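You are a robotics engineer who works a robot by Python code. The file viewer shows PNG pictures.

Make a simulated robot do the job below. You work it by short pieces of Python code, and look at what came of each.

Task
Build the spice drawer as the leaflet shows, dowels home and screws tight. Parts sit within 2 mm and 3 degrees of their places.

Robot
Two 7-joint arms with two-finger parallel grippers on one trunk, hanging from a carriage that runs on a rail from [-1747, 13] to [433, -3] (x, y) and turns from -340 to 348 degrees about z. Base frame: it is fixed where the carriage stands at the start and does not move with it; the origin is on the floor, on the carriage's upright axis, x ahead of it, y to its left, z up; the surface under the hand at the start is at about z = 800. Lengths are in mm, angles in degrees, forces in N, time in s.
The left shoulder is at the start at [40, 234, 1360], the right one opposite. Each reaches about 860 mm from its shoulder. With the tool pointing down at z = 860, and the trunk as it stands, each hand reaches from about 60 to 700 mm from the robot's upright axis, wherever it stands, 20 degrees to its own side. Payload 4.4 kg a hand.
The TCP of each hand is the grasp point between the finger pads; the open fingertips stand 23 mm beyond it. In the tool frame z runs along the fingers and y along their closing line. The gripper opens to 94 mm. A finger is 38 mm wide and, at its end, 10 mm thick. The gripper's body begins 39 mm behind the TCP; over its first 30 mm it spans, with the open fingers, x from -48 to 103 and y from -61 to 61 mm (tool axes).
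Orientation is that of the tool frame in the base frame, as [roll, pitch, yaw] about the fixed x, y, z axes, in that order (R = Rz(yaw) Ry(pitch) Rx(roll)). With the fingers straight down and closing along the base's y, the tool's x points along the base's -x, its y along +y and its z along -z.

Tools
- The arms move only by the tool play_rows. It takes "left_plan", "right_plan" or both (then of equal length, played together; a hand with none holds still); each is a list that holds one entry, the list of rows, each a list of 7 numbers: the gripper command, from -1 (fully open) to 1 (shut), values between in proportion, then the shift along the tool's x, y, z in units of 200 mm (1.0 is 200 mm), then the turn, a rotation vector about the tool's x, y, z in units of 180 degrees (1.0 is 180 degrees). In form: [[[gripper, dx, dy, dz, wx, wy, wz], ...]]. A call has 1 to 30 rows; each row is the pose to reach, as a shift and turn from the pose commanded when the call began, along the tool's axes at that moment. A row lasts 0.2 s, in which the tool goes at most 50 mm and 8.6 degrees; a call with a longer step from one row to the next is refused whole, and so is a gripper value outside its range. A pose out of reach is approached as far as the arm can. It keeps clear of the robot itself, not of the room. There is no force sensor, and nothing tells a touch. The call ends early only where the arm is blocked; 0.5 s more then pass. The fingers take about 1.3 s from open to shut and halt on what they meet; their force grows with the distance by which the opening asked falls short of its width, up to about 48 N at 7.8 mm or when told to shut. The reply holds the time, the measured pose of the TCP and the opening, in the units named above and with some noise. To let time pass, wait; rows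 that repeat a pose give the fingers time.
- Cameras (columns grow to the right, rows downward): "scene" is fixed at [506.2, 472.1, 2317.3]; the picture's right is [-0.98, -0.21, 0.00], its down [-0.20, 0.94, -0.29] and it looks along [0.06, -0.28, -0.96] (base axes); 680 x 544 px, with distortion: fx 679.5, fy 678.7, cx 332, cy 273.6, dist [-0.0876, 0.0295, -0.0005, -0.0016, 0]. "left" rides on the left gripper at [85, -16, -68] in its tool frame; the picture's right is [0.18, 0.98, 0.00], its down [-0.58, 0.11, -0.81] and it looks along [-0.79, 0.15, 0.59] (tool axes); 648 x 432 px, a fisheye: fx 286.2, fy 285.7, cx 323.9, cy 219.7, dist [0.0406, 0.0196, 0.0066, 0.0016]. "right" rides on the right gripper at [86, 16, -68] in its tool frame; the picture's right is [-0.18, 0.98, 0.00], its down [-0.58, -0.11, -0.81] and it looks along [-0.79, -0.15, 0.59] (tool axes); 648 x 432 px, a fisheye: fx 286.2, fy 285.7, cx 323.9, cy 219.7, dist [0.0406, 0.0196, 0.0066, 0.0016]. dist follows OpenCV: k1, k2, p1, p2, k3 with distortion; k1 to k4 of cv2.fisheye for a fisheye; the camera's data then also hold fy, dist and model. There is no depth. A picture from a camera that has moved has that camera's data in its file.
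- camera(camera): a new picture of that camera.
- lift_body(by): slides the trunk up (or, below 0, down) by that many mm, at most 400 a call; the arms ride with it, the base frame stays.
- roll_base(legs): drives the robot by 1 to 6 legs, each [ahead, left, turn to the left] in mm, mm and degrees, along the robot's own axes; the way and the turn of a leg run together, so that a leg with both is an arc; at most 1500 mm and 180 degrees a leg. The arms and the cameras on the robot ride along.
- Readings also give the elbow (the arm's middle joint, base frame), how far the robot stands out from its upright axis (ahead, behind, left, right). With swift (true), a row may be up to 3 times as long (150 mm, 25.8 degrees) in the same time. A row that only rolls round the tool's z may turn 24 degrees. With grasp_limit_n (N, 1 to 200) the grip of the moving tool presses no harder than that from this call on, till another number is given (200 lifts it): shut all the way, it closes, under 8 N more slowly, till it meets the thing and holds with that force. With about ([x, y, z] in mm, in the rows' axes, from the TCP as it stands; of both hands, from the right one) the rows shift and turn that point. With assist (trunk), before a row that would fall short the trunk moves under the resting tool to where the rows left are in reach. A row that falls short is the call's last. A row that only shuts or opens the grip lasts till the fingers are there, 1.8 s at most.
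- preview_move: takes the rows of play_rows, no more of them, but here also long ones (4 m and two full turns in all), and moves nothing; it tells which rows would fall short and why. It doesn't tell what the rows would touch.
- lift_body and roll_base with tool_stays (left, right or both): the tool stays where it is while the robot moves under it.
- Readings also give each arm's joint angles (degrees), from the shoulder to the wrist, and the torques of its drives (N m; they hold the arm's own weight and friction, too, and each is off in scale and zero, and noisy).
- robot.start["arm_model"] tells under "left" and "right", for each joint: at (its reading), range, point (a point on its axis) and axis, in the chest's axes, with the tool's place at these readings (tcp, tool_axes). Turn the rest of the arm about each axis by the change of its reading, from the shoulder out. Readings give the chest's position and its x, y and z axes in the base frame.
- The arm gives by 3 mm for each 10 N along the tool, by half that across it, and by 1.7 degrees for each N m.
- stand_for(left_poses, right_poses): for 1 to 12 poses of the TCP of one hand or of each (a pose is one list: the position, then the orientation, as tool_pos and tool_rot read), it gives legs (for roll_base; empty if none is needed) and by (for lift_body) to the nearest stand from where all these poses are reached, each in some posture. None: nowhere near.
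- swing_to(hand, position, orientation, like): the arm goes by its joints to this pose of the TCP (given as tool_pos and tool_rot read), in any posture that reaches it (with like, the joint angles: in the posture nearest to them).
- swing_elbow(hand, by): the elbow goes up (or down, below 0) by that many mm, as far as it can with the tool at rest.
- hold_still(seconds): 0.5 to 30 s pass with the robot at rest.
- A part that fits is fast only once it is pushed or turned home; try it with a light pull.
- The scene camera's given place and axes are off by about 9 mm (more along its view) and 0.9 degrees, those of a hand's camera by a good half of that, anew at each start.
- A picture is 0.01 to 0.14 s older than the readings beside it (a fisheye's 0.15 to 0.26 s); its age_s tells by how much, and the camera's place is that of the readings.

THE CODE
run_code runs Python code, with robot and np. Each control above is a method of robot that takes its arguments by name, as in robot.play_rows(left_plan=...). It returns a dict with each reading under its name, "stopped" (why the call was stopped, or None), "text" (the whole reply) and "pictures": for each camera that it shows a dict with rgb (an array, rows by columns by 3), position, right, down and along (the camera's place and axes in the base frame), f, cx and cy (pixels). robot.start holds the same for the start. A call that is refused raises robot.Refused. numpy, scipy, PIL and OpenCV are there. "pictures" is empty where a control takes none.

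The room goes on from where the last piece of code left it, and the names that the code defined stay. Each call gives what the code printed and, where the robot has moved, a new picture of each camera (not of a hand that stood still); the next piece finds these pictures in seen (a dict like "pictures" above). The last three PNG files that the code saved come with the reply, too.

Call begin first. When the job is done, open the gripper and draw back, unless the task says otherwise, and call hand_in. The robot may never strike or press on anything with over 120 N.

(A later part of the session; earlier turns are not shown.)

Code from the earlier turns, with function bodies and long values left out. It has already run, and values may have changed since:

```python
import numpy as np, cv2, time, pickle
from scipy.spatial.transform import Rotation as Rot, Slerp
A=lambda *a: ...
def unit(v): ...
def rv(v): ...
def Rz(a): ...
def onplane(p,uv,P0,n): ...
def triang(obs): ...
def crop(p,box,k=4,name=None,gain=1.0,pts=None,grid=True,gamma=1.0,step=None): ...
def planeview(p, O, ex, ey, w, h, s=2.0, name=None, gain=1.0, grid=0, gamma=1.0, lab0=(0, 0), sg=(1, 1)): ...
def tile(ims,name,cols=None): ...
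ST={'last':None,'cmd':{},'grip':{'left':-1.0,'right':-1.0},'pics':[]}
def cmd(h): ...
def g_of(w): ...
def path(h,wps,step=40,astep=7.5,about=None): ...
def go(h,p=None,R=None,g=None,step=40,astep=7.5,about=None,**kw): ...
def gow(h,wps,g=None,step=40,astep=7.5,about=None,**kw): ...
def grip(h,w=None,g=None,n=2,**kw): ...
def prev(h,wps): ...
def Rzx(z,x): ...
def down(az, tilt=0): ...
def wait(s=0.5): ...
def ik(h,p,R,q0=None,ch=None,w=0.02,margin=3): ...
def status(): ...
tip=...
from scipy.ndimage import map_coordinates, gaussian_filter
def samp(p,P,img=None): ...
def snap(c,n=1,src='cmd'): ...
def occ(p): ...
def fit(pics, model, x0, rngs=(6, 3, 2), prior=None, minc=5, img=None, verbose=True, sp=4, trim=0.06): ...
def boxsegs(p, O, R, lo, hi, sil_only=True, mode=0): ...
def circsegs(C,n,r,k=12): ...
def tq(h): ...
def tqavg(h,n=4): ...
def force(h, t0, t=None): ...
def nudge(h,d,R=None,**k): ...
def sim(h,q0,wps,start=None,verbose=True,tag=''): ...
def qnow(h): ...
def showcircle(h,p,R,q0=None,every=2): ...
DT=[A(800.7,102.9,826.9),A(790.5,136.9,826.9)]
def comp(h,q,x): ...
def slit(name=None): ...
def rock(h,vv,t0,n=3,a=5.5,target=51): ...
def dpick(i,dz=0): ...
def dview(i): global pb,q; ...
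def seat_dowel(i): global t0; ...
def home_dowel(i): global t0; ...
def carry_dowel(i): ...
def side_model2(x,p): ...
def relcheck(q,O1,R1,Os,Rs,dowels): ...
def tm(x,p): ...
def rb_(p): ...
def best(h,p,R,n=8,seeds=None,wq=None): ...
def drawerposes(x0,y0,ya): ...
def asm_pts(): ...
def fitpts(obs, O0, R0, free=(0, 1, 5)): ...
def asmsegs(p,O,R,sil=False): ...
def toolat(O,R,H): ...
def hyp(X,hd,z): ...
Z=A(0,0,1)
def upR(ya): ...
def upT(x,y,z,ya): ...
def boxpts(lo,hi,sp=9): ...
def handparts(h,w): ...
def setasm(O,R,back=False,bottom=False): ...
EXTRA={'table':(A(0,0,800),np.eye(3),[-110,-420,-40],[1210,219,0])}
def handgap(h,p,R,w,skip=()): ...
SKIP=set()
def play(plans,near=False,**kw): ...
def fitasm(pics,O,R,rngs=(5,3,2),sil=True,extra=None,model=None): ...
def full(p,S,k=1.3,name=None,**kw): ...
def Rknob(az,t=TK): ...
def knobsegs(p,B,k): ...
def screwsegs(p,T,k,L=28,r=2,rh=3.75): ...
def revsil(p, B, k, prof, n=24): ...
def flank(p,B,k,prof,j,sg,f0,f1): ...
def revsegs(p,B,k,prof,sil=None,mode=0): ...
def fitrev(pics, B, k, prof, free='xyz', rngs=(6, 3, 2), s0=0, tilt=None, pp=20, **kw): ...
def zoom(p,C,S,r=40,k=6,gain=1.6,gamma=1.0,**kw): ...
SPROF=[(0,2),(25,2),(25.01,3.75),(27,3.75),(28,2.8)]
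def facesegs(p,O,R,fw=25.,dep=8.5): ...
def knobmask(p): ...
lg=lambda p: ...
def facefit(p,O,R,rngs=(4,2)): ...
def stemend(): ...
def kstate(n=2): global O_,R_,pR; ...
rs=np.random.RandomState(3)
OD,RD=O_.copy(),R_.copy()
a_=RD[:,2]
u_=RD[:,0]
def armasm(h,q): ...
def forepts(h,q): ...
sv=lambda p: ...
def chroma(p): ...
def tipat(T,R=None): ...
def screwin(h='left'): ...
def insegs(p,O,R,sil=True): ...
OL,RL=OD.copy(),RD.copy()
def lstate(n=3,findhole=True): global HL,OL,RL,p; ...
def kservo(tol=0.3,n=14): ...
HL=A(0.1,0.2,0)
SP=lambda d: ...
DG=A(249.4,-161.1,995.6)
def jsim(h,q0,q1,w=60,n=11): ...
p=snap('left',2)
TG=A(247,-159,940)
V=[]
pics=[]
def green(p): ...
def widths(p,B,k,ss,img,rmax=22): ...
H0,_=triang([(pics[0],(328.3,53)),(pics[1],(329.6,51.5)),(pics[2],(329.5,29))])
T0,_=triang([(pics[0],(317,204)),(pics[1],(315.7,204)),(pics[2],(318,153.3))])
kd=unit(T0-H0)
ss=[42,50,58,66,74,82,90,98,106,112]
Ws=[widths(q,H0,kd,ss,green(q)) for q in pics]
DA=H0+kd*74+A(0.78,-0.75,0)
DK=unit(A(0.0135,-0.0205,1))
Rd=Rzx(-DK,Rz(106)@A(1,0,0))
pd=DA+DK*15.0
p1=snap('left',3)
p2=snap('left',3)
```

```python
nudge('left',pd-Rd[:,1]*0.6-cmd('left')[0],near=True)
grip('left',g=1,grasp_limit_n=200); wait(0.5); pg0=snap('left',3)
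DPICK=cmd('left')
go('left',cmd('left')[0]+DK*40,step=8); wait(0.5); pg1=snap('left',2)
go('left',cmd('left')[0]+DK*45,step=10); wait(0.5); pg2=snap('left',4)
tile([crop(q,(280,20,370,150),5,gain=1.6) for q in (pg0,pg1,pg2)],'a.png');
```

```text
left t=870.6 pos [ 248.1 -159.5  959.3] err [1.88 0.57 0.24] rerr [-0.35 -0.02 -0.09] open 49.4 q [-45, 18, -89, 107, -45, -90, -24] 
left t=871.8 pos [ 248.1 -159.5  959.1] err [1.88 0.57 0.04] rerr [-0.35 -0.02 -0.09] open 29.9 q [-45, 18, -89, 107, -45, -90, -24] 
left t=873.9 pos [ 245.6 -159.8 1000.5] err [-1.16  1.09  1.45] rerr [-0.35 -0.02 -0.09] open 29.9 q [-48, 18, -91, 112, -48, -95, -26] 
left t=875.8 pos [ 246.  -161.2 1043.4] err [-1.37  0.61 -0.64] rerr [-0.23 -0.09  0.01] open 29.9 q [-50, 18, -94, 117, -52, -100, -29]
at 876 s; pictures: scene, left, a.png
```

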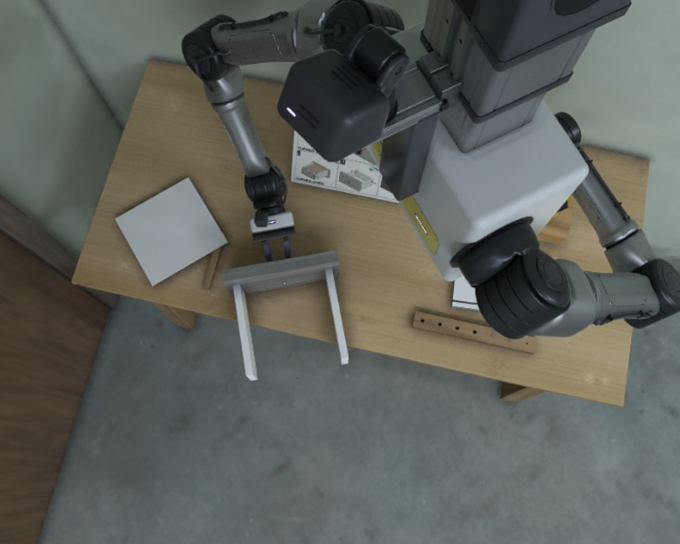

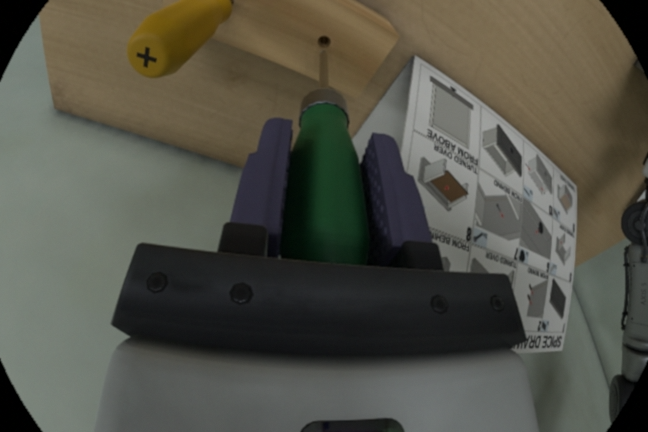

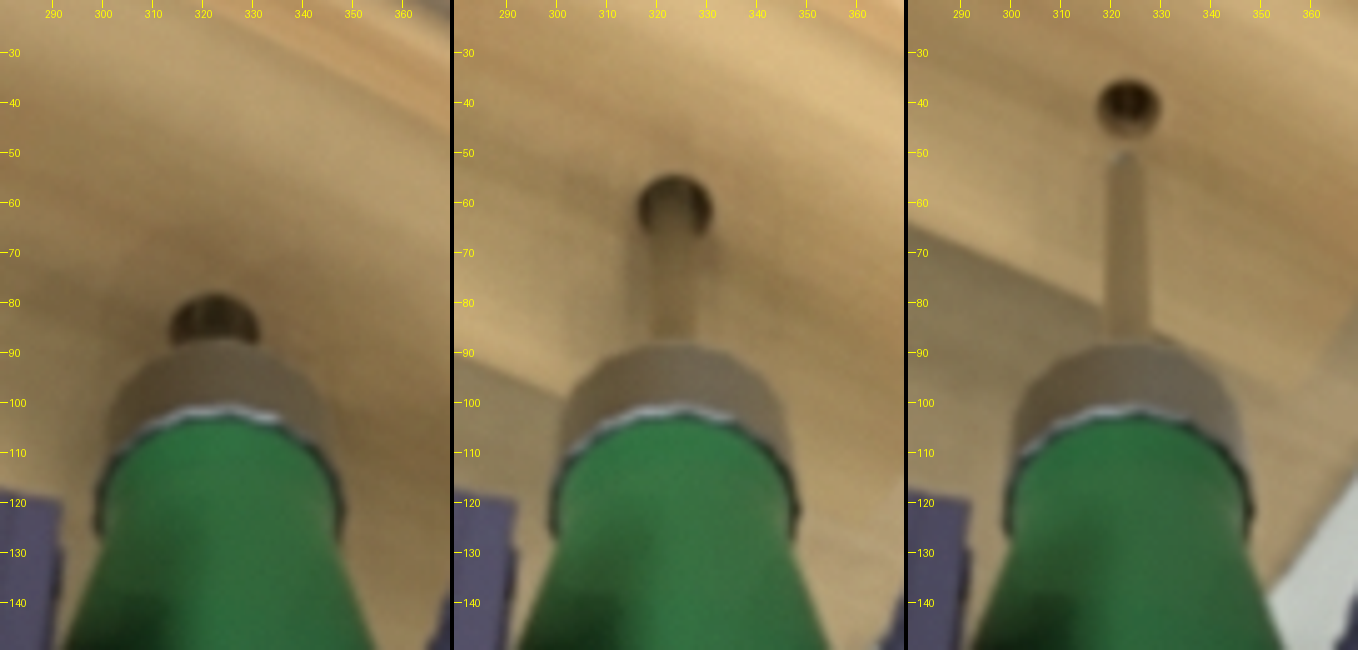

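```python
pc,Rc=cmd('left')
TIPUV=A(323.2,49.5)
def tipray(z):
    X=onplane(pg2,TIPUV,pg2['cmd'][0]+pg2['cmd'][1][:,2]*z,pg2['cmd'][1][:,2])[0]; return pg2['cmd'][1].T@(X-pg2['cmd'][0])
for z in (150,155,160,165): print(tipray(z))
HELD={'left':None,'right':None}
_hp0=handparts
def handparts(h,w):
    d=_hp0(h,w)
    if HELD[h] is not None: d['held']=HELD[h]
    return d
DRV=np.concatenate([boxpts([-15,-15,0],[15,15,70]),boxpts([-3,-3,70],[3,3,160],5)]); HELD['left']=DRV
del EXTRA['green']; SKIP.clear()
Rdr=lambda roll=0:rv(-a_*roll)@Rzx(-a_,u_)
W=[(A(225,-60,1050),down(110,0)),(A(160,90,1020),down(130,0)),(A(170,300,1010),down(160,0)),(A(330,430,1010),down(180,0)),(A(520,420,1010),Rzx(-a_-Z*1.2,u_)),(OD+a_*230+Z*110,Rdr())]
q=sim('left',qnow('left'),W+[(OD+a_*200,Rdr()),(OD+a_*165,Rdr())]); prev('left',W)
print(forepts('left',q),handgap('left',OD+a_*165,Rdr(),30)[:4])
```

```text
[  2.11  -0.7  150.  ]
[  0.31  -0.38 155.  ]
[ -1.49  -0.06 160.  ]
[ -3.29   0.26 165.  ]
 left [ 225.  -60. 1050.] q [-48, 33, -91, 133, -50, -97, -26] elb [   6.  182. 1190.] clr 166 body/leaflet e 0 mg 11
 left [ 160.   90. 1020.] q [-47, 63, -82, 141, -40, -78, 6] elb [  -1.  360. 1271.] clr 214 body/drivers e 0 mg 3
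 left [ 170.  300. 1010.] q [-34, 97, -69, 142, -17, -47, 45] elb [  85.  502. 1414.] clr 238 body/table e 7 mg 1
 left [ 330.  430. 1010.] q [-15, 89, -40, 135, 44, -55, 21] elb [  85.  501. 1377.] clr 247 body/table e 0 mg 2
 left [ 520.  420. 1010.] q [9, 57, -35, 111, 90, -71, 11] elb [ 161.  475. 1199.] clr 297 body/table e 0 mg 14
 left [628. 326. 973.] q [9, 28, -32, 81, 121, -83, -14] elb [ 271.  377. 1079.] clr 179 body/table e 0 mg 32
 left [640. 298. 863.] q [14, 17, -36, 53, 118, -88, -33] elb [ 339.  344. 1063.] clr 103 body/table e 0 mg 27
 left [653. 266. 863.] q [13, 15, -37, 55, 116, -84, -32] elb [ 341.  328. 1057.] clr 72 body/table e 0 mg 31
left hand would fall short: row 3, 4, 5, 6 (row 3: joint 4 at its end (1 is at the shoulder); short by 158.0 mm and 23.0 degrees; another posture of the arm reaches the last pose; with assist the robot looks for a place from which the rows are in reach)
(89, 'sideB') [(5.0, 'held', 'front'), (12.7, 'cam', 'sideB'), (42.1, 'finger', 'table'), (47.2, 'palm', 'sideA')]
at 876 s; pictures: scene
```

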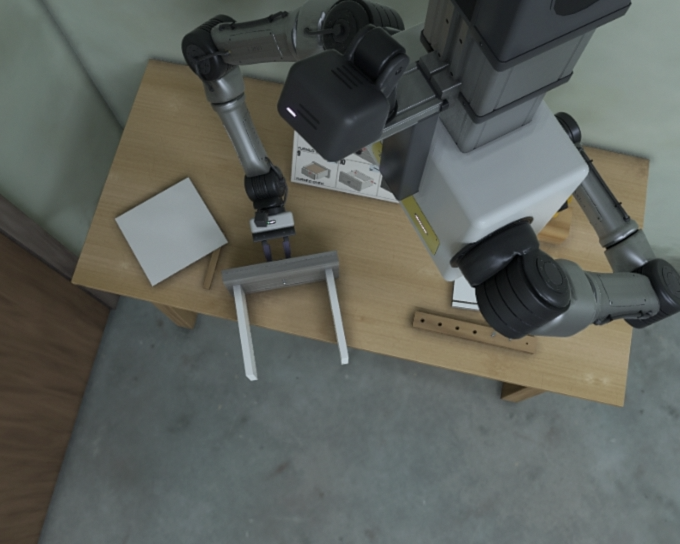

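```python
W=[(A(230,-70,1050),down(110,5)),(A(215,80,995),down(112,50)),(A(330,240,975),down(113,65)),(A(500,340,975),down(113,75)),(A(600,350,975),Rzx(-a_-Z*0.1,u_-Z)),(OD+a_*230+Z*80,Rdr())]
q=sim('left',qnow('left'),W+[(OD+a_*200,Rdr()),(OD+a_*165,Rdr())]); prev('left',W)
P=path('left',W); print(min(handgap('left',p_,R_2,30)[0] for p_,R_2 in P))
```

```text
left [ 230.  -70. 1050.] q [-47, 33, -92, 134, -47, -93, -26] elb [   8.  186. 1187.] clr 163 body/leaflet e 0 mg 10
 left [215.  80. 995.] q [-16, 73, -95, 133, -8, -13, -18] elb [  57.  446. 1277.] clr 147 cam/table e 0 mg 3
 left [330. 240. 975.] q [60, 69, -146, 120, -2, 25, 7] elb [ 182.  541. 1311.] clr 128 cam/table e 0 mg 1
 left [500. 340. 975.] q [69, 53, -138, 100, 7, 48, 22] elb [ 295.  561. 1301.] clr 156 cam/table e 0 mg 2
 left [600. 350. 975.] q [71, 37, -141, 85, 24, 62, 64] elb [ 397.  545. 1283.] clr 192 cam/table e 0 mg 6
 left [628. 326. 943.] q [66, 26, -146, 74, 36, 72, 103] elb [ 452.  510. 1248.] clr 161 body/table e 0 mg 1
 left [640. 298. 863.] q [53, 17, -144, 53, 37, 78, 105] elb [ 466.  447. 1171.] clr 103 body/table e 0 mg 2
 left [653. 266. 863.] q [53, 15, -143, 55, 38, 74, 104] elb [ 476.  438. 1169.] clr 72 body/table e 0 mg 4
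every row is in reach
(14.0, 'held', 'block')
at 876 s; pictures: scene
```

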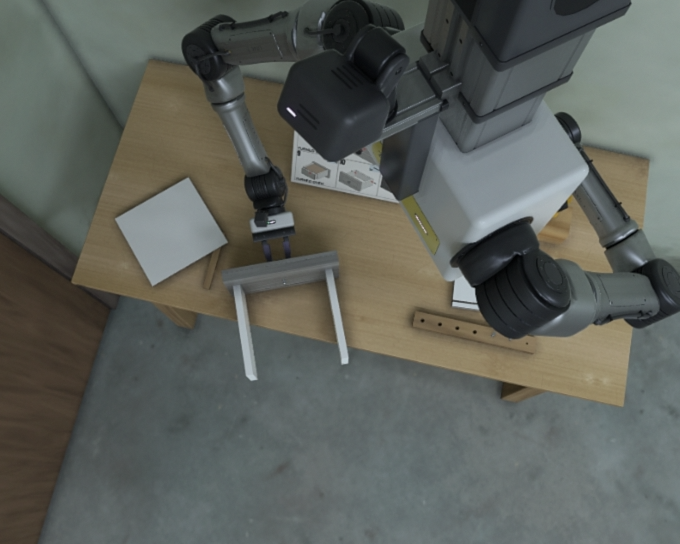

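```python
Wa=[(A(230,-70,1050),down(110,5)),(A(205,60,1010),down(112,38))]
q0=sim('left',qnow('left'),Wa)
T2=(A(560,400,1010),Rzx(-a_-Z*0.25,u_)); q1,e=ik('left',*T2,A(15,45,-45,95,120,-75,-20),w=0.01); print(q1.round(),e)
jsim('left',q0,q1,30)
```

```text
left [ 230.  -70. 1050.] q [-47, 33, -92, 134, -47, -93, -26] elb [   8.  186. 1187.] clr 163 body/leaflet e 0 mg 10
 left [ 205.   60. 1010.] q [-30, 70, -88, 138, -21, -33, -13] elb [  35.  418. 1274.] clr 187 cam/table e 0 mg 3
[ 14.  50. -41.  92. 128. -74. -14.] 0.0002838230291753383
[ 205.   60. 1010.] wr [ 168.  152. 1138.] elb [  35.  418. 1274.] 187 cam table (82.1, 'held', 'table')
[215.  94. 958.] wr [ 192.  174. 1097.] elb [  45.  419. 1257.] 153 cam table (18.8, 'held', 'table')
[230. 131. 915.] wr [ 221.  203. 1061.] elb [  56.  420. 1240.] 126 body table (0.0, 'held', 'table')
[252. 169. 884.] wr [ 255.  236. 1031.] elb [  69.  423. 1225.] 92 body table (0.0, 'held', 'table')
[280. 204. 864.] wr [ 293.  274. 1009.] elb [  85.  426. 1211.] 75 body table (0.0, 'held', 'table')
[315. 237. 856.] wr [331. 316. 996.] elb [ 101.  431. 1198.] 83 body table (0.0, 'held', 'table')
[358. 267. 860.] wr [370. 361. 991.] elb [ 119.  437. 1187.] 106 body table (0.0, 'held', 'table')
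[407. 296. 877.] wr [407. 407. 995.] elb [ 139.  443. 1178.] 137 body table (0.0, 'held', 'table')
[459. 327. 907.] wr [ 442.  454. 1007.] elb [ 159.  450. 1171.] 177 body table (6.8, 'held', 'table')
[512. 361. 952.] wr [ 472.  500. 1025.] elb [ 181.  457. 1166.] 221 body table (0.0, 'held', 'sideB')
[ 560.  400. 1010.] wr [ 498.  545. 1049.] elb [ 203.  464. 1164.] 274 body table (101.9, 'held', 'sideB')
at 876 s; pictures: none, as the robot has not moved
```

```python
for w in W[:5]:
    go('left',*w,step=30,astep=6); print('   elbow',ST['last']['left_elbow'])
showcircle('left',OD+a_*165,Rdr(),qnow('left'),2)
```

```text
left t=877.5 pos [ 230.1  -70.2 1051.1] err [ 0.1 -0.2  1.1] rerr [ 0.03  0.22 -0.02] open 29.9 q [-47, 34, -92, 134, -47, -94, -26] 
   elbow [9.4, 186.3, 1187.5]
left t=879.6 pos [215.7  80.1 994.8] err [ 0.7  0.1 -0.2] rerr [-0.07 -0.1  -0.02] open 29.5 q [-16, 73, -94, 133, -4, -12, -22] 
   elbow [53.4, 444.2, 1280.1]
left t=881.6 pos [329.4 240.4 973.9] err [-0.6  0.4 -1.1] rerr [0.24 0.2  0.02] open 29.5 q [59, 70, -145, 121, -7, 24, 11] 
   elbow [175.7, 535.8, 1308.1]
left t=883.4 pos [500.1 338.4 975.1] err [ 0.1 -1.6  0.1] rerr [ 0.23 -0.04 -0.02] open 29.5 q [56, 58, -118, 100, -10, 48, 36] 
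   elbow [249.5, 548.7, 1277.4]
left t=885.6 pos [599.3 349.4 974.3] err [-0.7 -0.6 -0.7] rerr [-0.07  0.16 -0.08] open 29.5 q [61, 43, -122, 84, 7, 59, 77] 
   elbow [350.7, 540.9, 1252.5]
   [53, 14, -145, 55, 40, 74, 103] [ 481.  438. 1170.] 72 body/table mg 2
   [49, 19, -132, 55, 27, 71, 109] [ 453.  444. 1158.] 72 body/table mg 15
   [44, 22, -117, 55, 12, 68, 116] [ 422.  443. 1142.] 72 body/table mg 30
   [37, 24, -101, 55, -4, 68, 124] [ 395.  434. 1125.] 72 body/table mg 46
   [31, 25, -86, 55, -19, 69, 131] [ 372.  417. 1107.] 72 body/table mg 41
   [24, 23, -70, 55, -34, 73, 138] [ 355.  394. 1089.] 72 body/table mg 34
   [18, 20, -54, 55, -48, 77, 144] [ 344.  365. 1073.] 72 body/table mg 28
   [13, 15, -38, 55, -63, 84, 148] [ 341.  331. 1058.] 72 body/table mg 24
   [9, 9, -22, 55, -77, 92, 151] [ 348.  295. 1048.] 72 body/table mg 21
   [7, 2, -7, 55, -92, 100, 152] [ 365.  260. 1042.] 72 body/table mg 15
   [7, -5, 8, 55, -107, 108, 150] [ 390.  230. 1044.] 72 body/table mg 7
at 886 s; pictures: scene, left
```

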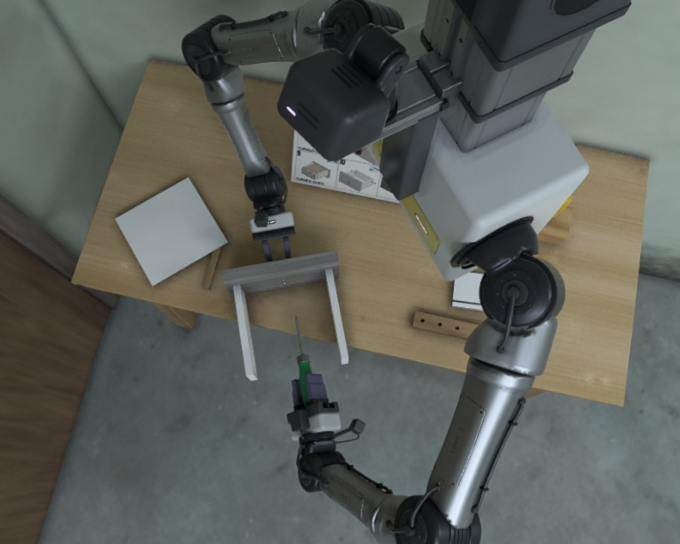

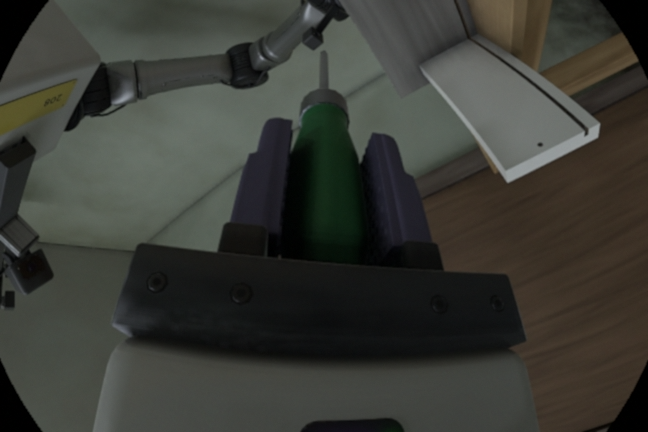

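```python
OD,RD=OL.copy(),RL.copy(); a_=RD[:,2]; u_=RD[:,0]; setasm(OD,RD)
def Rdr(q7like):  # roll counted like joint 7 (clockwise positive); -146 = camera up
    return rv(-a_*(q7like-124))@Rzx(-a_,u_)
P0=OD+a_*270+Z*50
gow('left',[(P0+Z*30,Rdr(50)),(P0,Rdr(-40)),(P0,Rdr(-146))],astep=8)
go('left',OD+a_*200,Rdr(-146),step=20); wait(0.5); p=snap('left',3)
DT=A(0,-0.35,156)
def tip(h='left'): pc,Rc=cmd(h); return pc+Rc@DT
def drvmask(p):
    q=dict(p); m=occ(p).astype(np.uint8); cv2.fillPoly(m,[np.array([[280,260],[295,85],[314,80],[314,42],[333,42],[333,80],[352,85],[375,260]],np.int32)],1); q['occ']=m>0; return q
def dstate(n=2,rngs=(5,3,2),pr=True):
    global OL,RL,p
    wait(0.5); p=snap('left',n)
    x=fit([drvmask(p)],lambda x,p:insegs(p,OL+x[:3],Rz(x[3])@RL),[0,0,0,0],rngs=rngs,img=lg,verbose=False); OL=OL+x[:3]; RL=Rz(x[3])@RL
    e=RL.T@(tip()-OL)-HL
    if pr: print('tip rel hole',e,'OL',OL,'yaw %.2f'%np.degrees(np.arctan2(RL[1,2],RL[0,2])))
    return e
ed=dstate(3)
full(p,insegs(p,OL,RL),2,'a.png')
zoom(p,OL+a_*20,revsegs(p,*SP(17.7),SPROF)+circsegs(tip(),a_,0.3,4),(30,30),12,gain=2).save('b.png'); status()
```

```text
Traceback (most recent call last):
  File "code176", line 5, in <module>
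    gow('left',[(P0+Z*30,Rdr(50)),(P0,Rdr(-40)),(P0,Rdr(-146))],astep=8)
    ~~~^^^^^^^^^^^^^^^^^^^^^^^^^^^^^^^^^^^^^^^^^^^^^^^^^^^^^^^^^^^^^^^^^
Stop: guard: left row 14/41 out of reach e=19.7 q=[  66.   30. -146.   73.   36.   75.  171.]
at 886 s; pictures: none, as the robot has not moved
```

```python
def Rdr(q7like):  # roll counted like joint 7 (tightening = falling); -146 = camera up, 124 = camera toward +u
    return rv(a_*(q7like-124))@Rzx(-a_,u_)
gow('left',[(P0+Z*30,Rdr(50)),(P0,Rdr(-40)),(P0,Rdr(-146))],astep=8)
go('left',OD+a_*200,Rdr(-146),step=20); wait(0.5); p=snap('left',3)
DT=A(0,-0.35,156)
def tip(h='left'): pc,Rc=cmd(h); return pc+Rc@DT
def drvmask(p):
    q=dict(p); m=occ(p).astype(np.uint8); cv2.fillPoly(m,[np.array([[280,260],[295,85],[314,80],[314,42],[333,42],[333,80],[352,85],[375,260]],np.int32)],1); q['occ']=m>0; return q
def dstate(n=2,rngs=(5,3,2),pr=True):
    global OL,RL,p
    wait(0.5); p=snap('left',n)
    x=fit([drvmask(p)],lambda x,p:insegs(p,OL+x[:3],Rz(x[3])@RL),[0,0,0,0],rngs=rngs,img=lg,verbose=False); OL=OL+x[:3]; RL=Rz(x[3])@RL
    e=RL.T@(tip()-OL)-HL
    if pr: print('tip rel hole',e,'OL',OL,'yaw %.2f'%np.degrees(np.arctan2(RL[1,2],RL[0,2])))
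    return e
ed=dstate(3)
full(p,insegs(p,OL,RL),2,'a.png')
zoom(p,OL+a_*20,revsegs(p,*SP(17.7),SPROF)+circsegs(tip(),a_,0.3,4),(30,30),12,gain=2).save('b.png'); status()
```

```text
left t=892.0 pos [612.6 363.1 912.3] err [-0.58  0.18  0.24] rerr [ 0.04 -0.09 -0.27] open 29.5 q [28, 35, -69, 62, -30, 79, -129] 
left t=893.4 pos [641.  298.8 862.8] err [0.84 0.48 0.74] rerr [-0.1   0.03 -0.07] open 29.5 q [26, 24, -72, 52, -32, 77, -134] 
tip rel hole [-0.16 -0.91 39.88] OL [716.07 117.75 862.78] yaw 112.90
left t=894.4 pos [642.6 298.8 861.6] err [ 2.44  0.48 -0.46] rerr [-0.08  0.06 -0.17] open 29.5 q [26, 24, -72, 52, -32, 77, -133] 
   elbow [356.1, 405.6, 1095.4] tq [12.19, 3.88, 5.87, 4.87, 0.65, 0.62, 0.21]
right t=894.4 pos [740.3  64.4 864.9] err [-0.24 -1.48 -1.  ] rerr [-0.02  0.21 -0.12] open 30.0 q [44, 44, -123, 93, -121, -34, -20] 
   elbow [907.2, -226.5, 1192.1] tq [9.32, 2.49, 2.89, 4.3, -0.06, -1.03, -0.18]
robot [428.6, -5.3, 39.4] chest [429.7, -2.1, 1407.4]
at 894 s; pictures: scene, left, a.png, b.png
```

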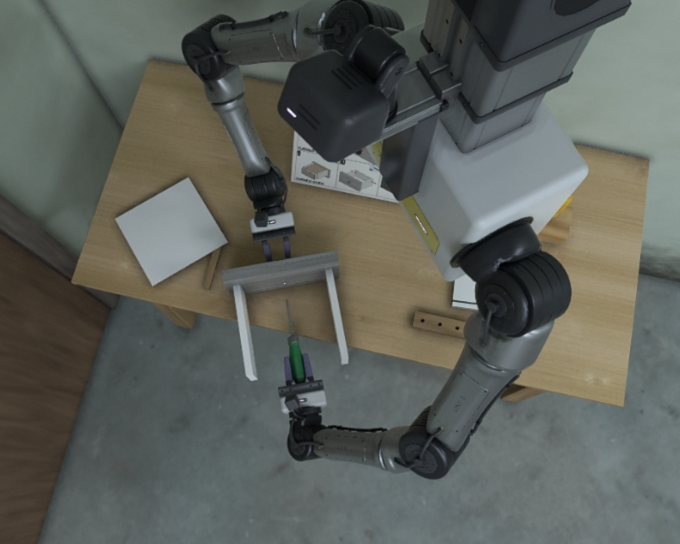

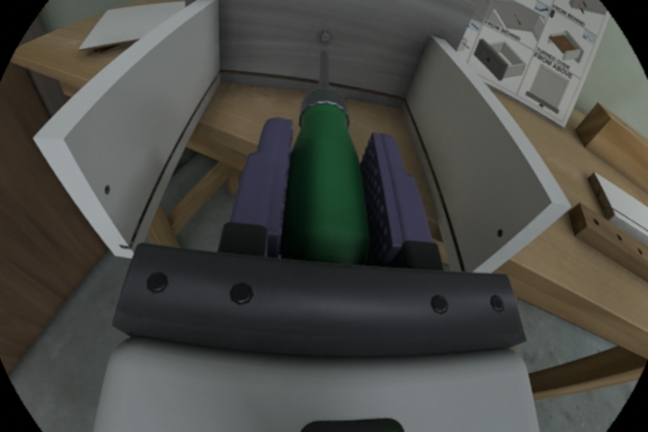

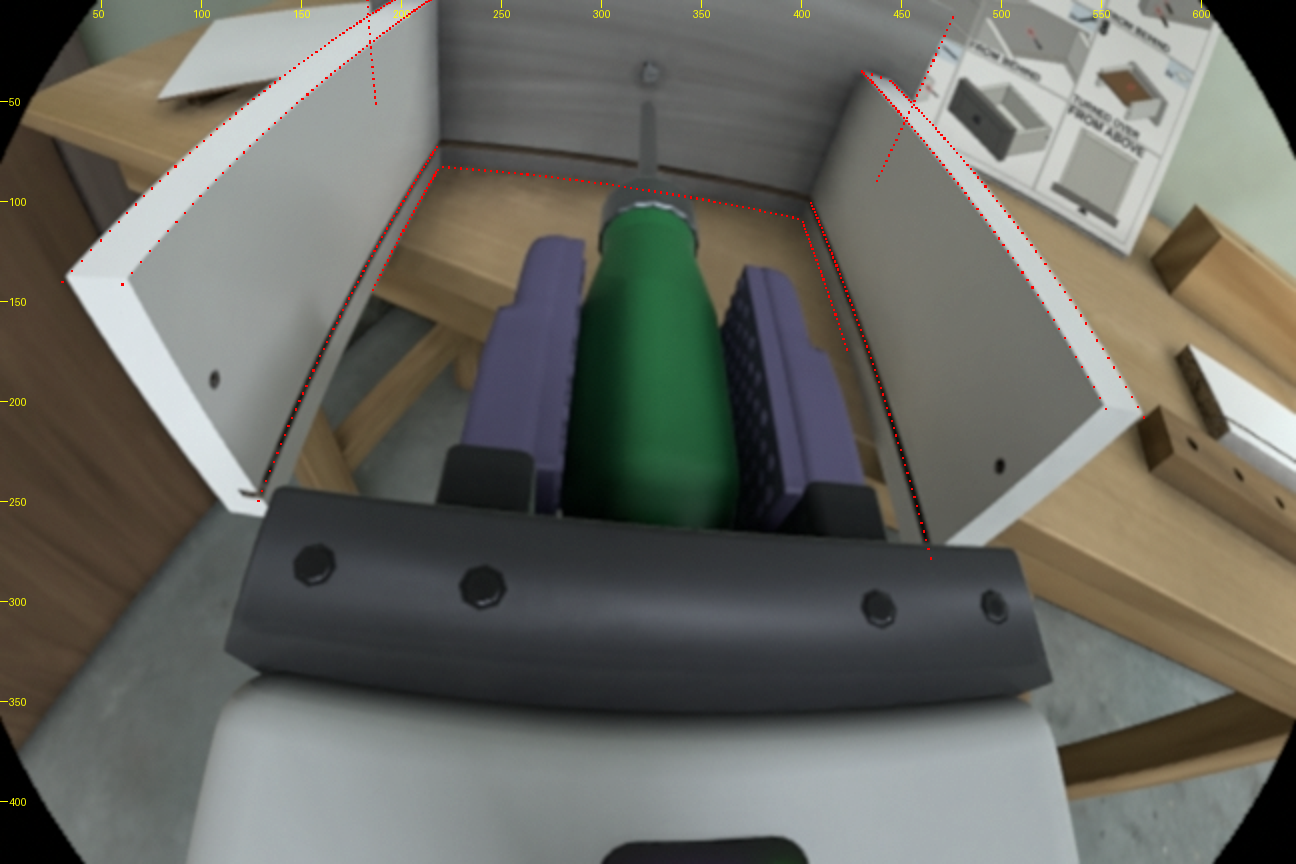

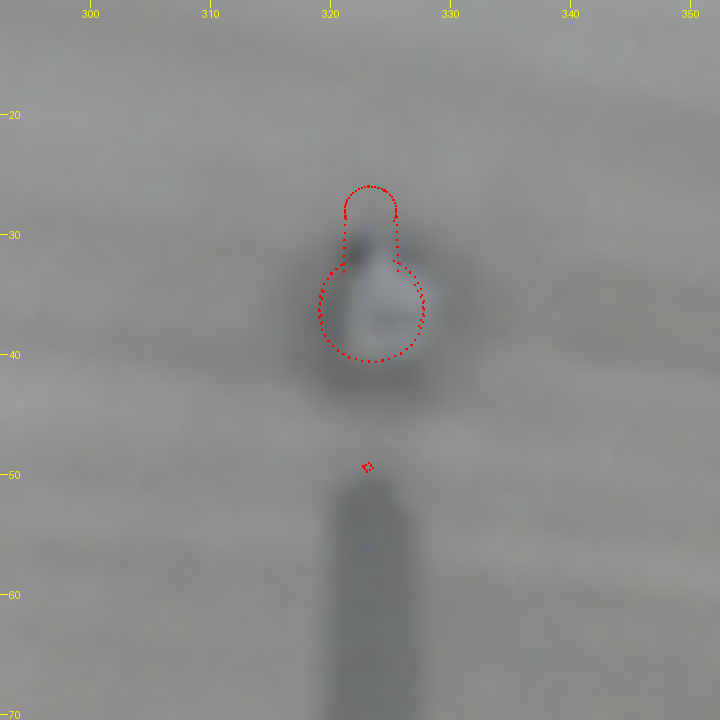

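```python
def insegs2(p,O,R):
    L=lambda u,v,w:O+R@A(u,v,w); S=[]; c=R.T@(p['position']-O)
    for s in (-1,1):
        B=boxsegs(p,O,R,[s*102.5-7.4,-62.95,0],[s*102.5+7.4,22.25,200.3],False); S+=B
        S+=[(L(s*95.1,-50.3,3),L(s*95.1,-50.3,198),'d') if s*c[0]<90 else None]
    S+=[(L(-93,-62.95,0),L(93,-62.95,0),0),(L(-93,-50.3,0),L(93,-50.3,0),'d'),(L(-120,62.95,0),L(120,62.95,0),0)]
    return S
def fit6(pics,model,O,R,rngs=(5,3,2),ap=0.4,img=None,verbose=False,piv=A(0,0,0)):
    def pose(x): R2=rv(x[3:])@R; return O+x[:3]+R@piv-R2@piv,R2
    x=fit(pics,lambda x,p:model(p,*pose(x)),np.zeros(6),rngs=rngs,prior=[30,30,30,ap,ap,3],img=img or lg,verbose=verbose); return pose(x)
def level(R): return upR(np.degrees(np.arctan2(R[1,2],R[0,2])))
def dstate(n=2,rngs=(4,2),pr=True,w=0.5):
    global OL,RL,p
    if w: wait(w)
    p=snap('left',n); OL,RL=fit6([drvmask(p)],insegs2,OL,level(RL),rngs)
    e=RL.T@(tip()-OL)-HL
    if pr: print('tip rel hole',e,'OL',OL,'yaw %.2f'%np.degrees(np.arctan2(RL[1,2],RL[0,2])),np.degrees(Rot.from_matrix(RL@level(RL).T).as_rotvec())[:2],'med %.2f'%np.median(abs(fit.r.fun)))
    return e
OL=OD.copy(); ed=dstate(4,(6,4,2))
full(p,insegs2(p,OL,RL),2,'a.png')
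zoom(p,OL+a_*20,revsegs(p,*SP(17.7),SPROF)+circsegs(tip(),a_,0.3,4),(30,30),12,gain=2).save('b.png')
```

```text
tip rel hole [-0.48 -0.84 41.26] OL [716.26 116.34 862.63] yaw 112.84 [ 0.15 -0.06] med 0.29
at 895 s; pictures: scene, a.png, b.png
```

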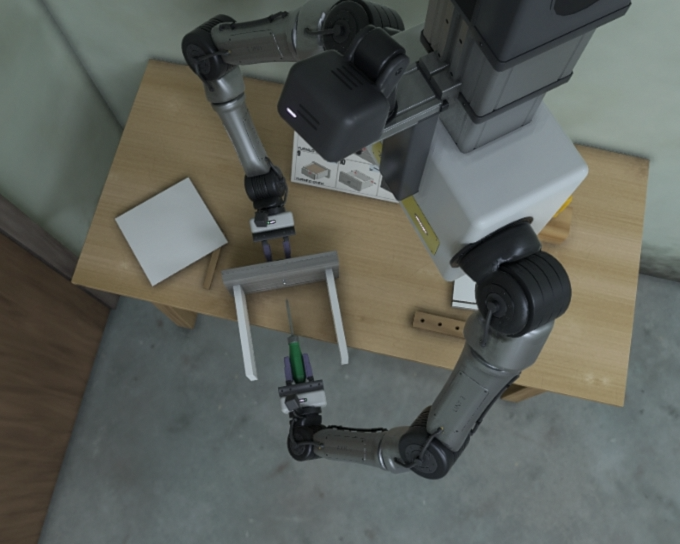

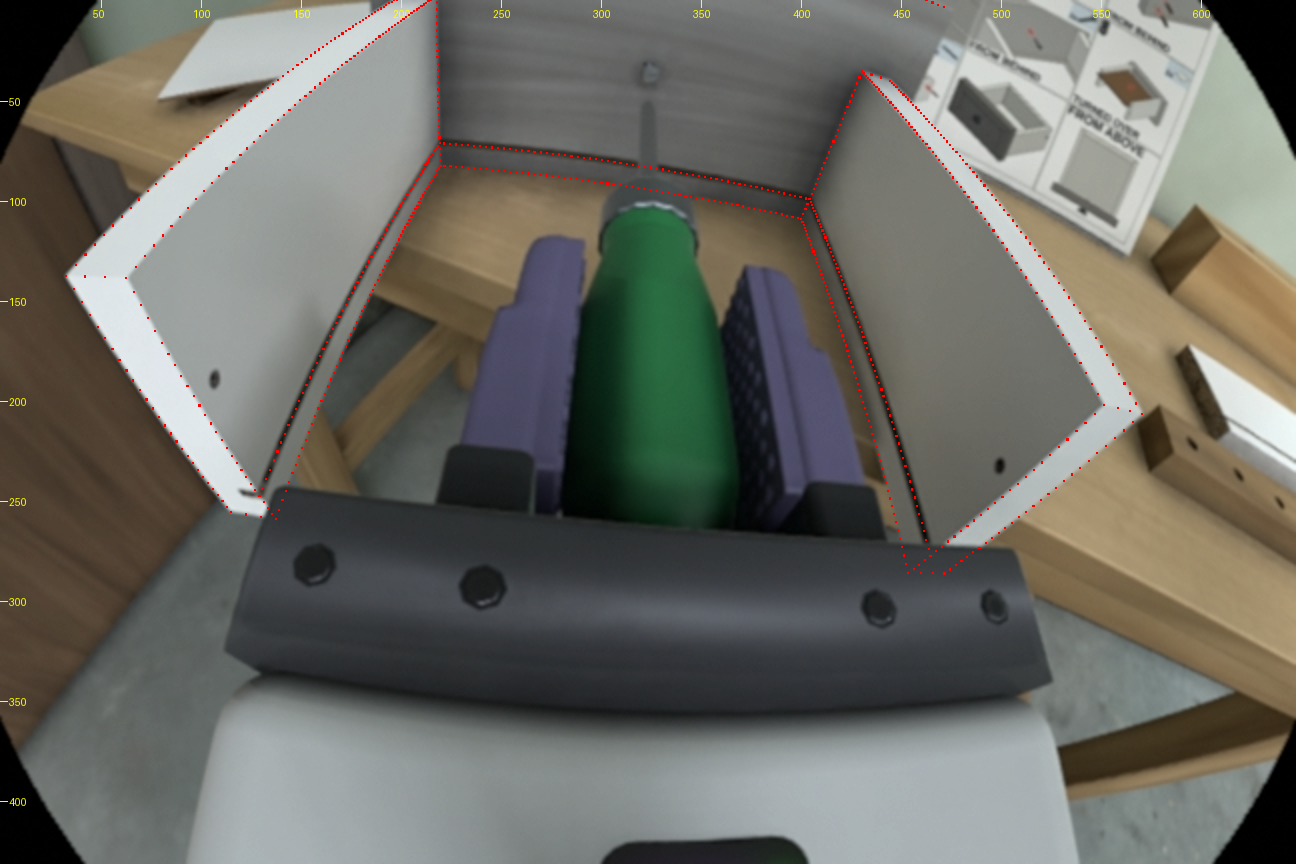

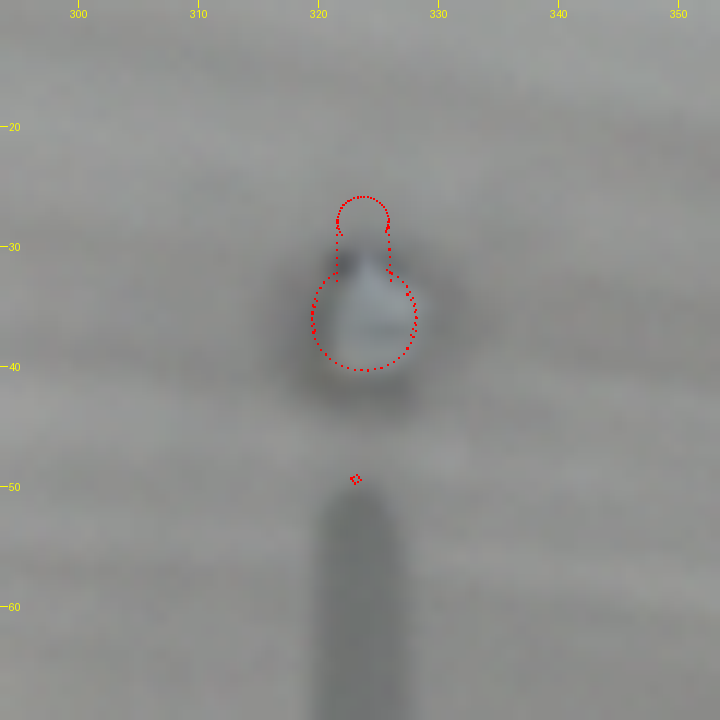

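```python
go('left',cmd('left')[0]+RL@(A(0,9,12)-ed),step=8,near=True); ed=dstate(); t0=tqavg('left',3)
nudge('left',RL@(A(0,9,5)-ed),quiet=True,near=True,contact=True); ed=dstate()
for i in range(9):
    w0=ed[2]; nudge('left',RL@A(0,0,-1.3),quiet=True,near=True,contact=True); ed=dstate(); F=RL.T@force('left',t0)[:3]; print('   F',F.round(1))
    if F[2]<-5.5: break
```

```text
left t=896.1 pos [652.2 271.2 872.3] err [1.14 0.05 0.45] rerr [-0.05  0.09 -0.07] open 29.5 q [25, 25, -72, 58, -32, 72, -131] 
tip rel hole [ 0.58  8.92 12.12] OL [716.88 116.47 862.71] yaw 112.89 [ 0.2  -0.19] med 0.33
tip rel hole [-0.75  8.48  4.71] OL [716.07 116.44 863.23] yaw 112.90 [ 0.22 -0.19] med 0.32
tip rel hole [-0.46  9.27  3.72] OL [716.46 116.27 862.44] yaw 112.88 [ 0.21 -0.18] med 0.33
   F [-0.5 -1.  -0.1]
tip rel hole [-0.17  8.81  2.86] OL [716.9  115.98 862.9 ] yaw 112.89 [ 0.23 -0.2 ] med 0.32
   F [-0.6 -1.4  0.1]
tip rel hole [-0.74  8.95  1.39] OL [716.31 115.91 862.76] yaw 112.88 [ 0.21 -0.19] med 0.33
   F [ 0.3  0.5 -1.2]
tip rel hole [-0.29  8.62 -0.65] OL [716.43 116.77 863.09] yaw 112.87 [ 0.2  -0.16] med 0.35
   F [ 0.2  0.3 -0.6]
tip rel hole [-0.07  9.45 -1.69] OL [716.74 116.61 862.26] yaw 112.87 [ 0.19 -0.16] med 0.33
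   F [ 0.4 -0.5 -0.1]
tip rel hole [-0.5   9.25 -1.91] OL [716.77 115.42 862.45] yaw 112.82 [-0.01 -0.25] med 0.33
   F [-0.2 -1.3 -3.5]
tip rel hole [-0.49  9.26 -1.91] OL [717.28 114.25 862.45] yaw 112.95 [ 0.18 -0.19] med 0.32
   F [ 0.3 -0.  -4.2]
tip rel hole [-0.5   9.26 -1.92] OL [717.77 113.08 862.45] yaw 112.63 [ 0.23 -0.16] med 0.33
   F [-0.5 -2.  -6.3]
at 908 s; pictures: scene, left
```

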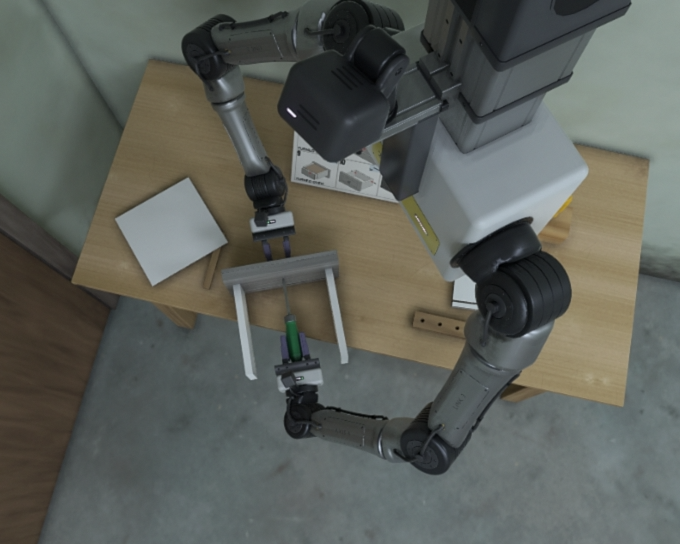

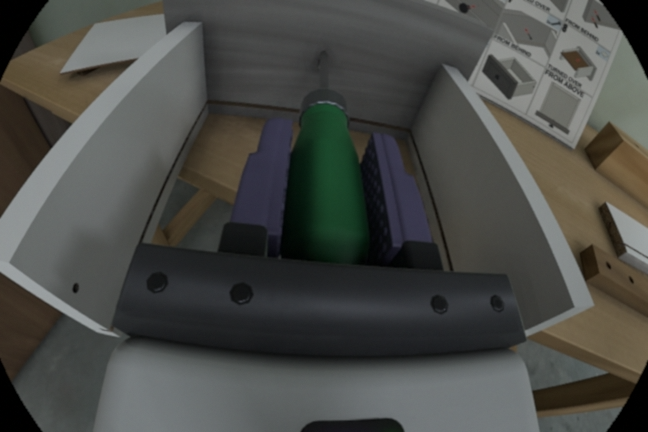

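```python
TIPUV=A(323.1,50.2); DT=tipray(154.1); print(DT)
go('left',cmd('left')[0]+RL[:,2]*21,step=6,near=True); ed=dstate()
e=kservo(0.35)
ed=dstate()
def dservo(tg,tol=0.35,n=8,tolw=0.8):
    global ed
    Rb=cmd('left')[1]; hist=[]
    for i in range(n):
        d=tg-ed
        if max(abs(d[:2]))<tol and abs(d[2])<tolw: break
        hist.append(RL.T@tip()+d); want=RL@np.mean(hist[-4:],0); Rn=rv(rs.randn(3)*0.1)@Rb
        nudge('left',want-Rn@DT-cmd('left')[0],R=Rn,near=True,quiet=True,contact=True); ed=dstate()
dservo(A(0.3,-0.4,13))
zoom(p,tip(),revsegs(p,*SP(17.7),SPROF)+circsegs(tip(),a_,0.3,4),(25,25),14,gain=2).save('b.png')
```

```text
[  0.04  -0.41 154.1 ]
left t=910.2 pos [649.6 273.7 871. ] err [-0.73 -0.91 -0.96] rerr [-0.09  0.04 -0.17] open 29.5 q [25, 25, -71, 57, -33, 73, -131] 
tip rel hole [-0.01  8.93 18.55] OL [717.4  115.54 862.84] yaw 112.79 [ 0.2  -0.17] med 0.32
stem rel hole [-1.11 -0.26  0.22] drawer [717.04 117.76 862.39] yaw 112.89
stem rel hole [-1.6  -0.28  0.33] drawer [715.83 117.17 862.32] yaw 112.51
stem rel hole [ 0.76 -0.41 -1.66] drawer [716.74 117.16 862.42] yaw 113.10
stem rel hole [-1.05  0.45  3.98] drawer [716.66 116.93 861.58] yaw 112.85
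stem rel hole [-1.98  0.82  0.39] drawer [714.95 116.59 861.01] yaw 112.68
stem rel hole [-0.21 -0.01 -2.46] drawer [715.29 118.02 861.61] yaw 112.98
stem rel hole [-0.13 -0.78 -0.51] drawer [715.5  119.8  862.31] yaw 113.02
stem rel hole [-0.59 -1.04 -0.56] drawer [714.77 120.18 862.56] yaw 113.02
stem rel hole [ 0.41 -1.   -0.37] drawer [715.78 119.85 862.57] yaw 112.98
stem rel hole [ 0.86 -1.   -0.44] drawer [715.98 120.36 862.59] yaw 113.12
stem rel hole [ 0.43 -1.38  0.28] drawer [715.75 121.34 863.14] yaw 112.58
stem rel hole [ 0.98 -1.01 -4.75] drawer [715.32 120.37 863.13] yaw 112.78
stem rel hole [ 0.4  -0.42 -1.39] drawer [715.62 120.26 862.79] yaw 112.97
stem rel hole [-0.11 -0.99  0.33] drawer [715.48 121.07 863.44] yaw 112.93
stem rel hole [ 0.18 -0.67  0.27] drawer [715.84 121.06 863.26] yaw 113.10
tip rel hole [ 0.56  8.74 15.22] OL [716.64 118.83 863.04] yaw 112.84 [ 0.18 -0.15] med 0.29
tip rel hole [-0.49  0.14 12.78] OL [715.84 118.73 862.48] yaw 112.89 [ 0.24 -0.01] med 0.28
tip rel hole [-0.36 -1.03 12.45] OL [716.41 118.88 862.59] yaw 112.88 [ 0.28 -0.11] med 0.30
tip rel hole [ 0.75 -0.42 12.69] OL [716.19 118.62 863.15] yaw 112.68 [ 0.08 -0.05] med 0.29
tip rel hole [-0.49 -0.67 12.66] OL [716.15 118.84 862.45] yaw 112.74 [ 0.23 -0.11] med 0.30
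tip rel hole [ 0.82 -0.01 11.71] OL [715.7  119.1  862.79] yaw 112.84 [ 0.22 -0.08] med 0.29
tip rel hole [ 0.48 -0.59 12.77] OL [716.19 119.53 862.89] yaw 112.73 [-0.01  0.01] med 0.29
at 934 s; pictures: scene, right, left, b.png
```

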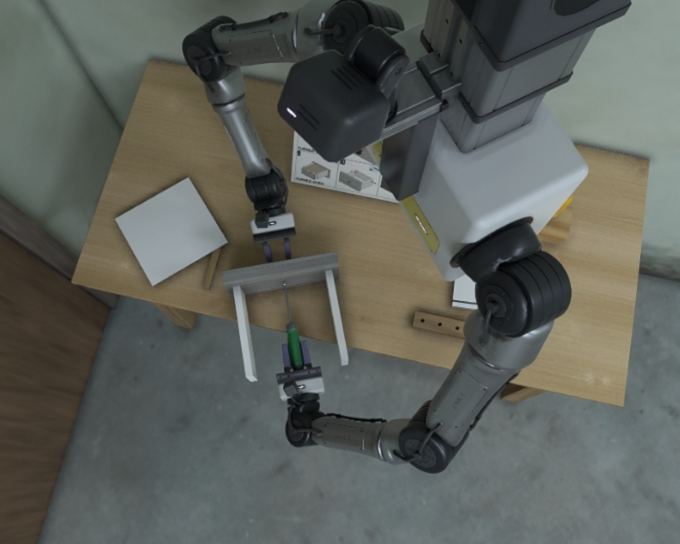

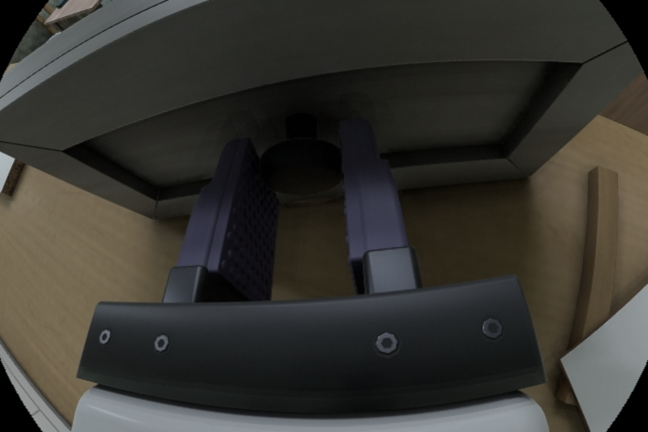

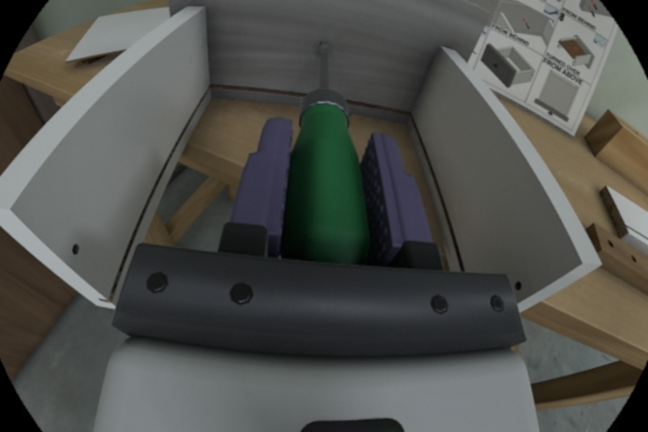

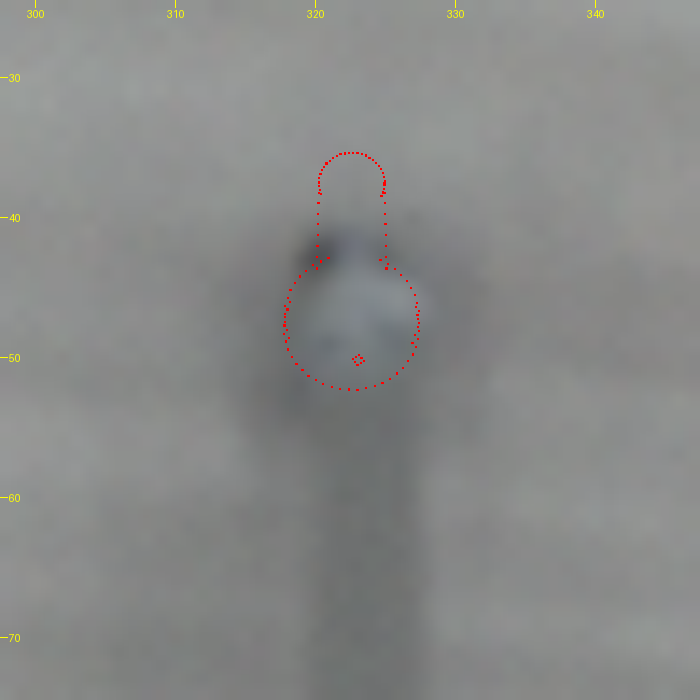

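```python
def facefit(p,O,R,rngs=(7,4,2,2)):
    best_=None
    for dw in (0,-2.5,2.5):
        O1=O+R[:,2]*dw
        x=fit([knobmask(p)],lambda x,p:facesegs(p,O1+x[:3],Rz(x[3])@R,29.55),[0,0,0,0],rngs=rngs,img=lg,verbose=False)
        sc=(abs(fit.r.fun)<0.4).sum()
        if best_ is None or sc>best_[0]: best_=(sc,O1+x[:3],Rz(x[3])@R)
        if sc>185: break
    facefit.sc=best_[0]; return best_[1:]
e=kstate(); print(facefit.sc)
t0=tqavg('left',4); t0R=tq('right')
for i in range(8):
    nudge('left',RL@A(0,0,-1.2),quiet=True,near=True,contact=True); ed=dstate(); F=RL.T@force('left',t0)[:3]; print('   F',F.round(1))
    if F[2]<-5.5: break
e=kstate(); print(facefit.sc)
zoom(p,tip(),revsegs(p,*SP(17.7),SPROF)+circsegs(tip(),a_,0.3,4),(25,25),14,gain=2).save('b.png')
```

```text
stem rel hole [ 0.09 -0.48  0.25] drawer [715.76 121.04 863.07] yaw 113.09
217
tip rel hole [ 0.42 -0.66 12.77] OL [716.6  118.4  862.97] yaw 112.71 [-0.03 -0.02] med 0.30
   F [-0.5 -0.7  0.2]
tip rel hole [ 0.42 -1.03 10.98] OL [716.37 118.94 863.34] yaw 112.71 [-0.01 -0.01] med 0.29
   F [0.3 0.9 0.6]
tip rel hole [-0.39 -1.26  9.62] OL [715.56 118.78 863.56] yaw 112.69 [-0.   -0.01] med 0.29
   F [-0.4 -1.1  0.9]
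tip rel hole [-0.24 -0.67  9.16] OL [715.98 118.15 862.98] yaw 112.66 [-0.05 -0.04] med 0.31
   F [ 1.2  1.6 -1.7]
tip rel hole [-0.35  0.01  8.2 ] OL [715.99 117.89 862.27] yaw 112.78 [0.17 0.07] med 0.30
   F [-1.6 -3.3 -2. ]
tip rel hole [-0.4  -0.02  7.87] OL [716.25 117.06 862.3 ] yaw 112.64 [0.13 0.07] med 0.31
   F [-1.  -2.1 -3.7]
tip rel hole [-0.32 -0.01  7.35] OL [716.58 116.46 862.29] yaw 112.57 [0.13 0.06] med 0.30
   F [-0.  -1.9 -5.2]
tip rel hole [-0.54  0.05  6.92] OL [716.69 115.67 862.23] yaw 112.66 [0.16 0.06] med 0.31
   F [-1.1 -1.7 -5.3]
stem rel hole [ 0.21 -0.54 -1.35] drawer [715.22 122.55 863.14] yaw 113.12
218
at 945 s; pictures: scene, left, b.png
```

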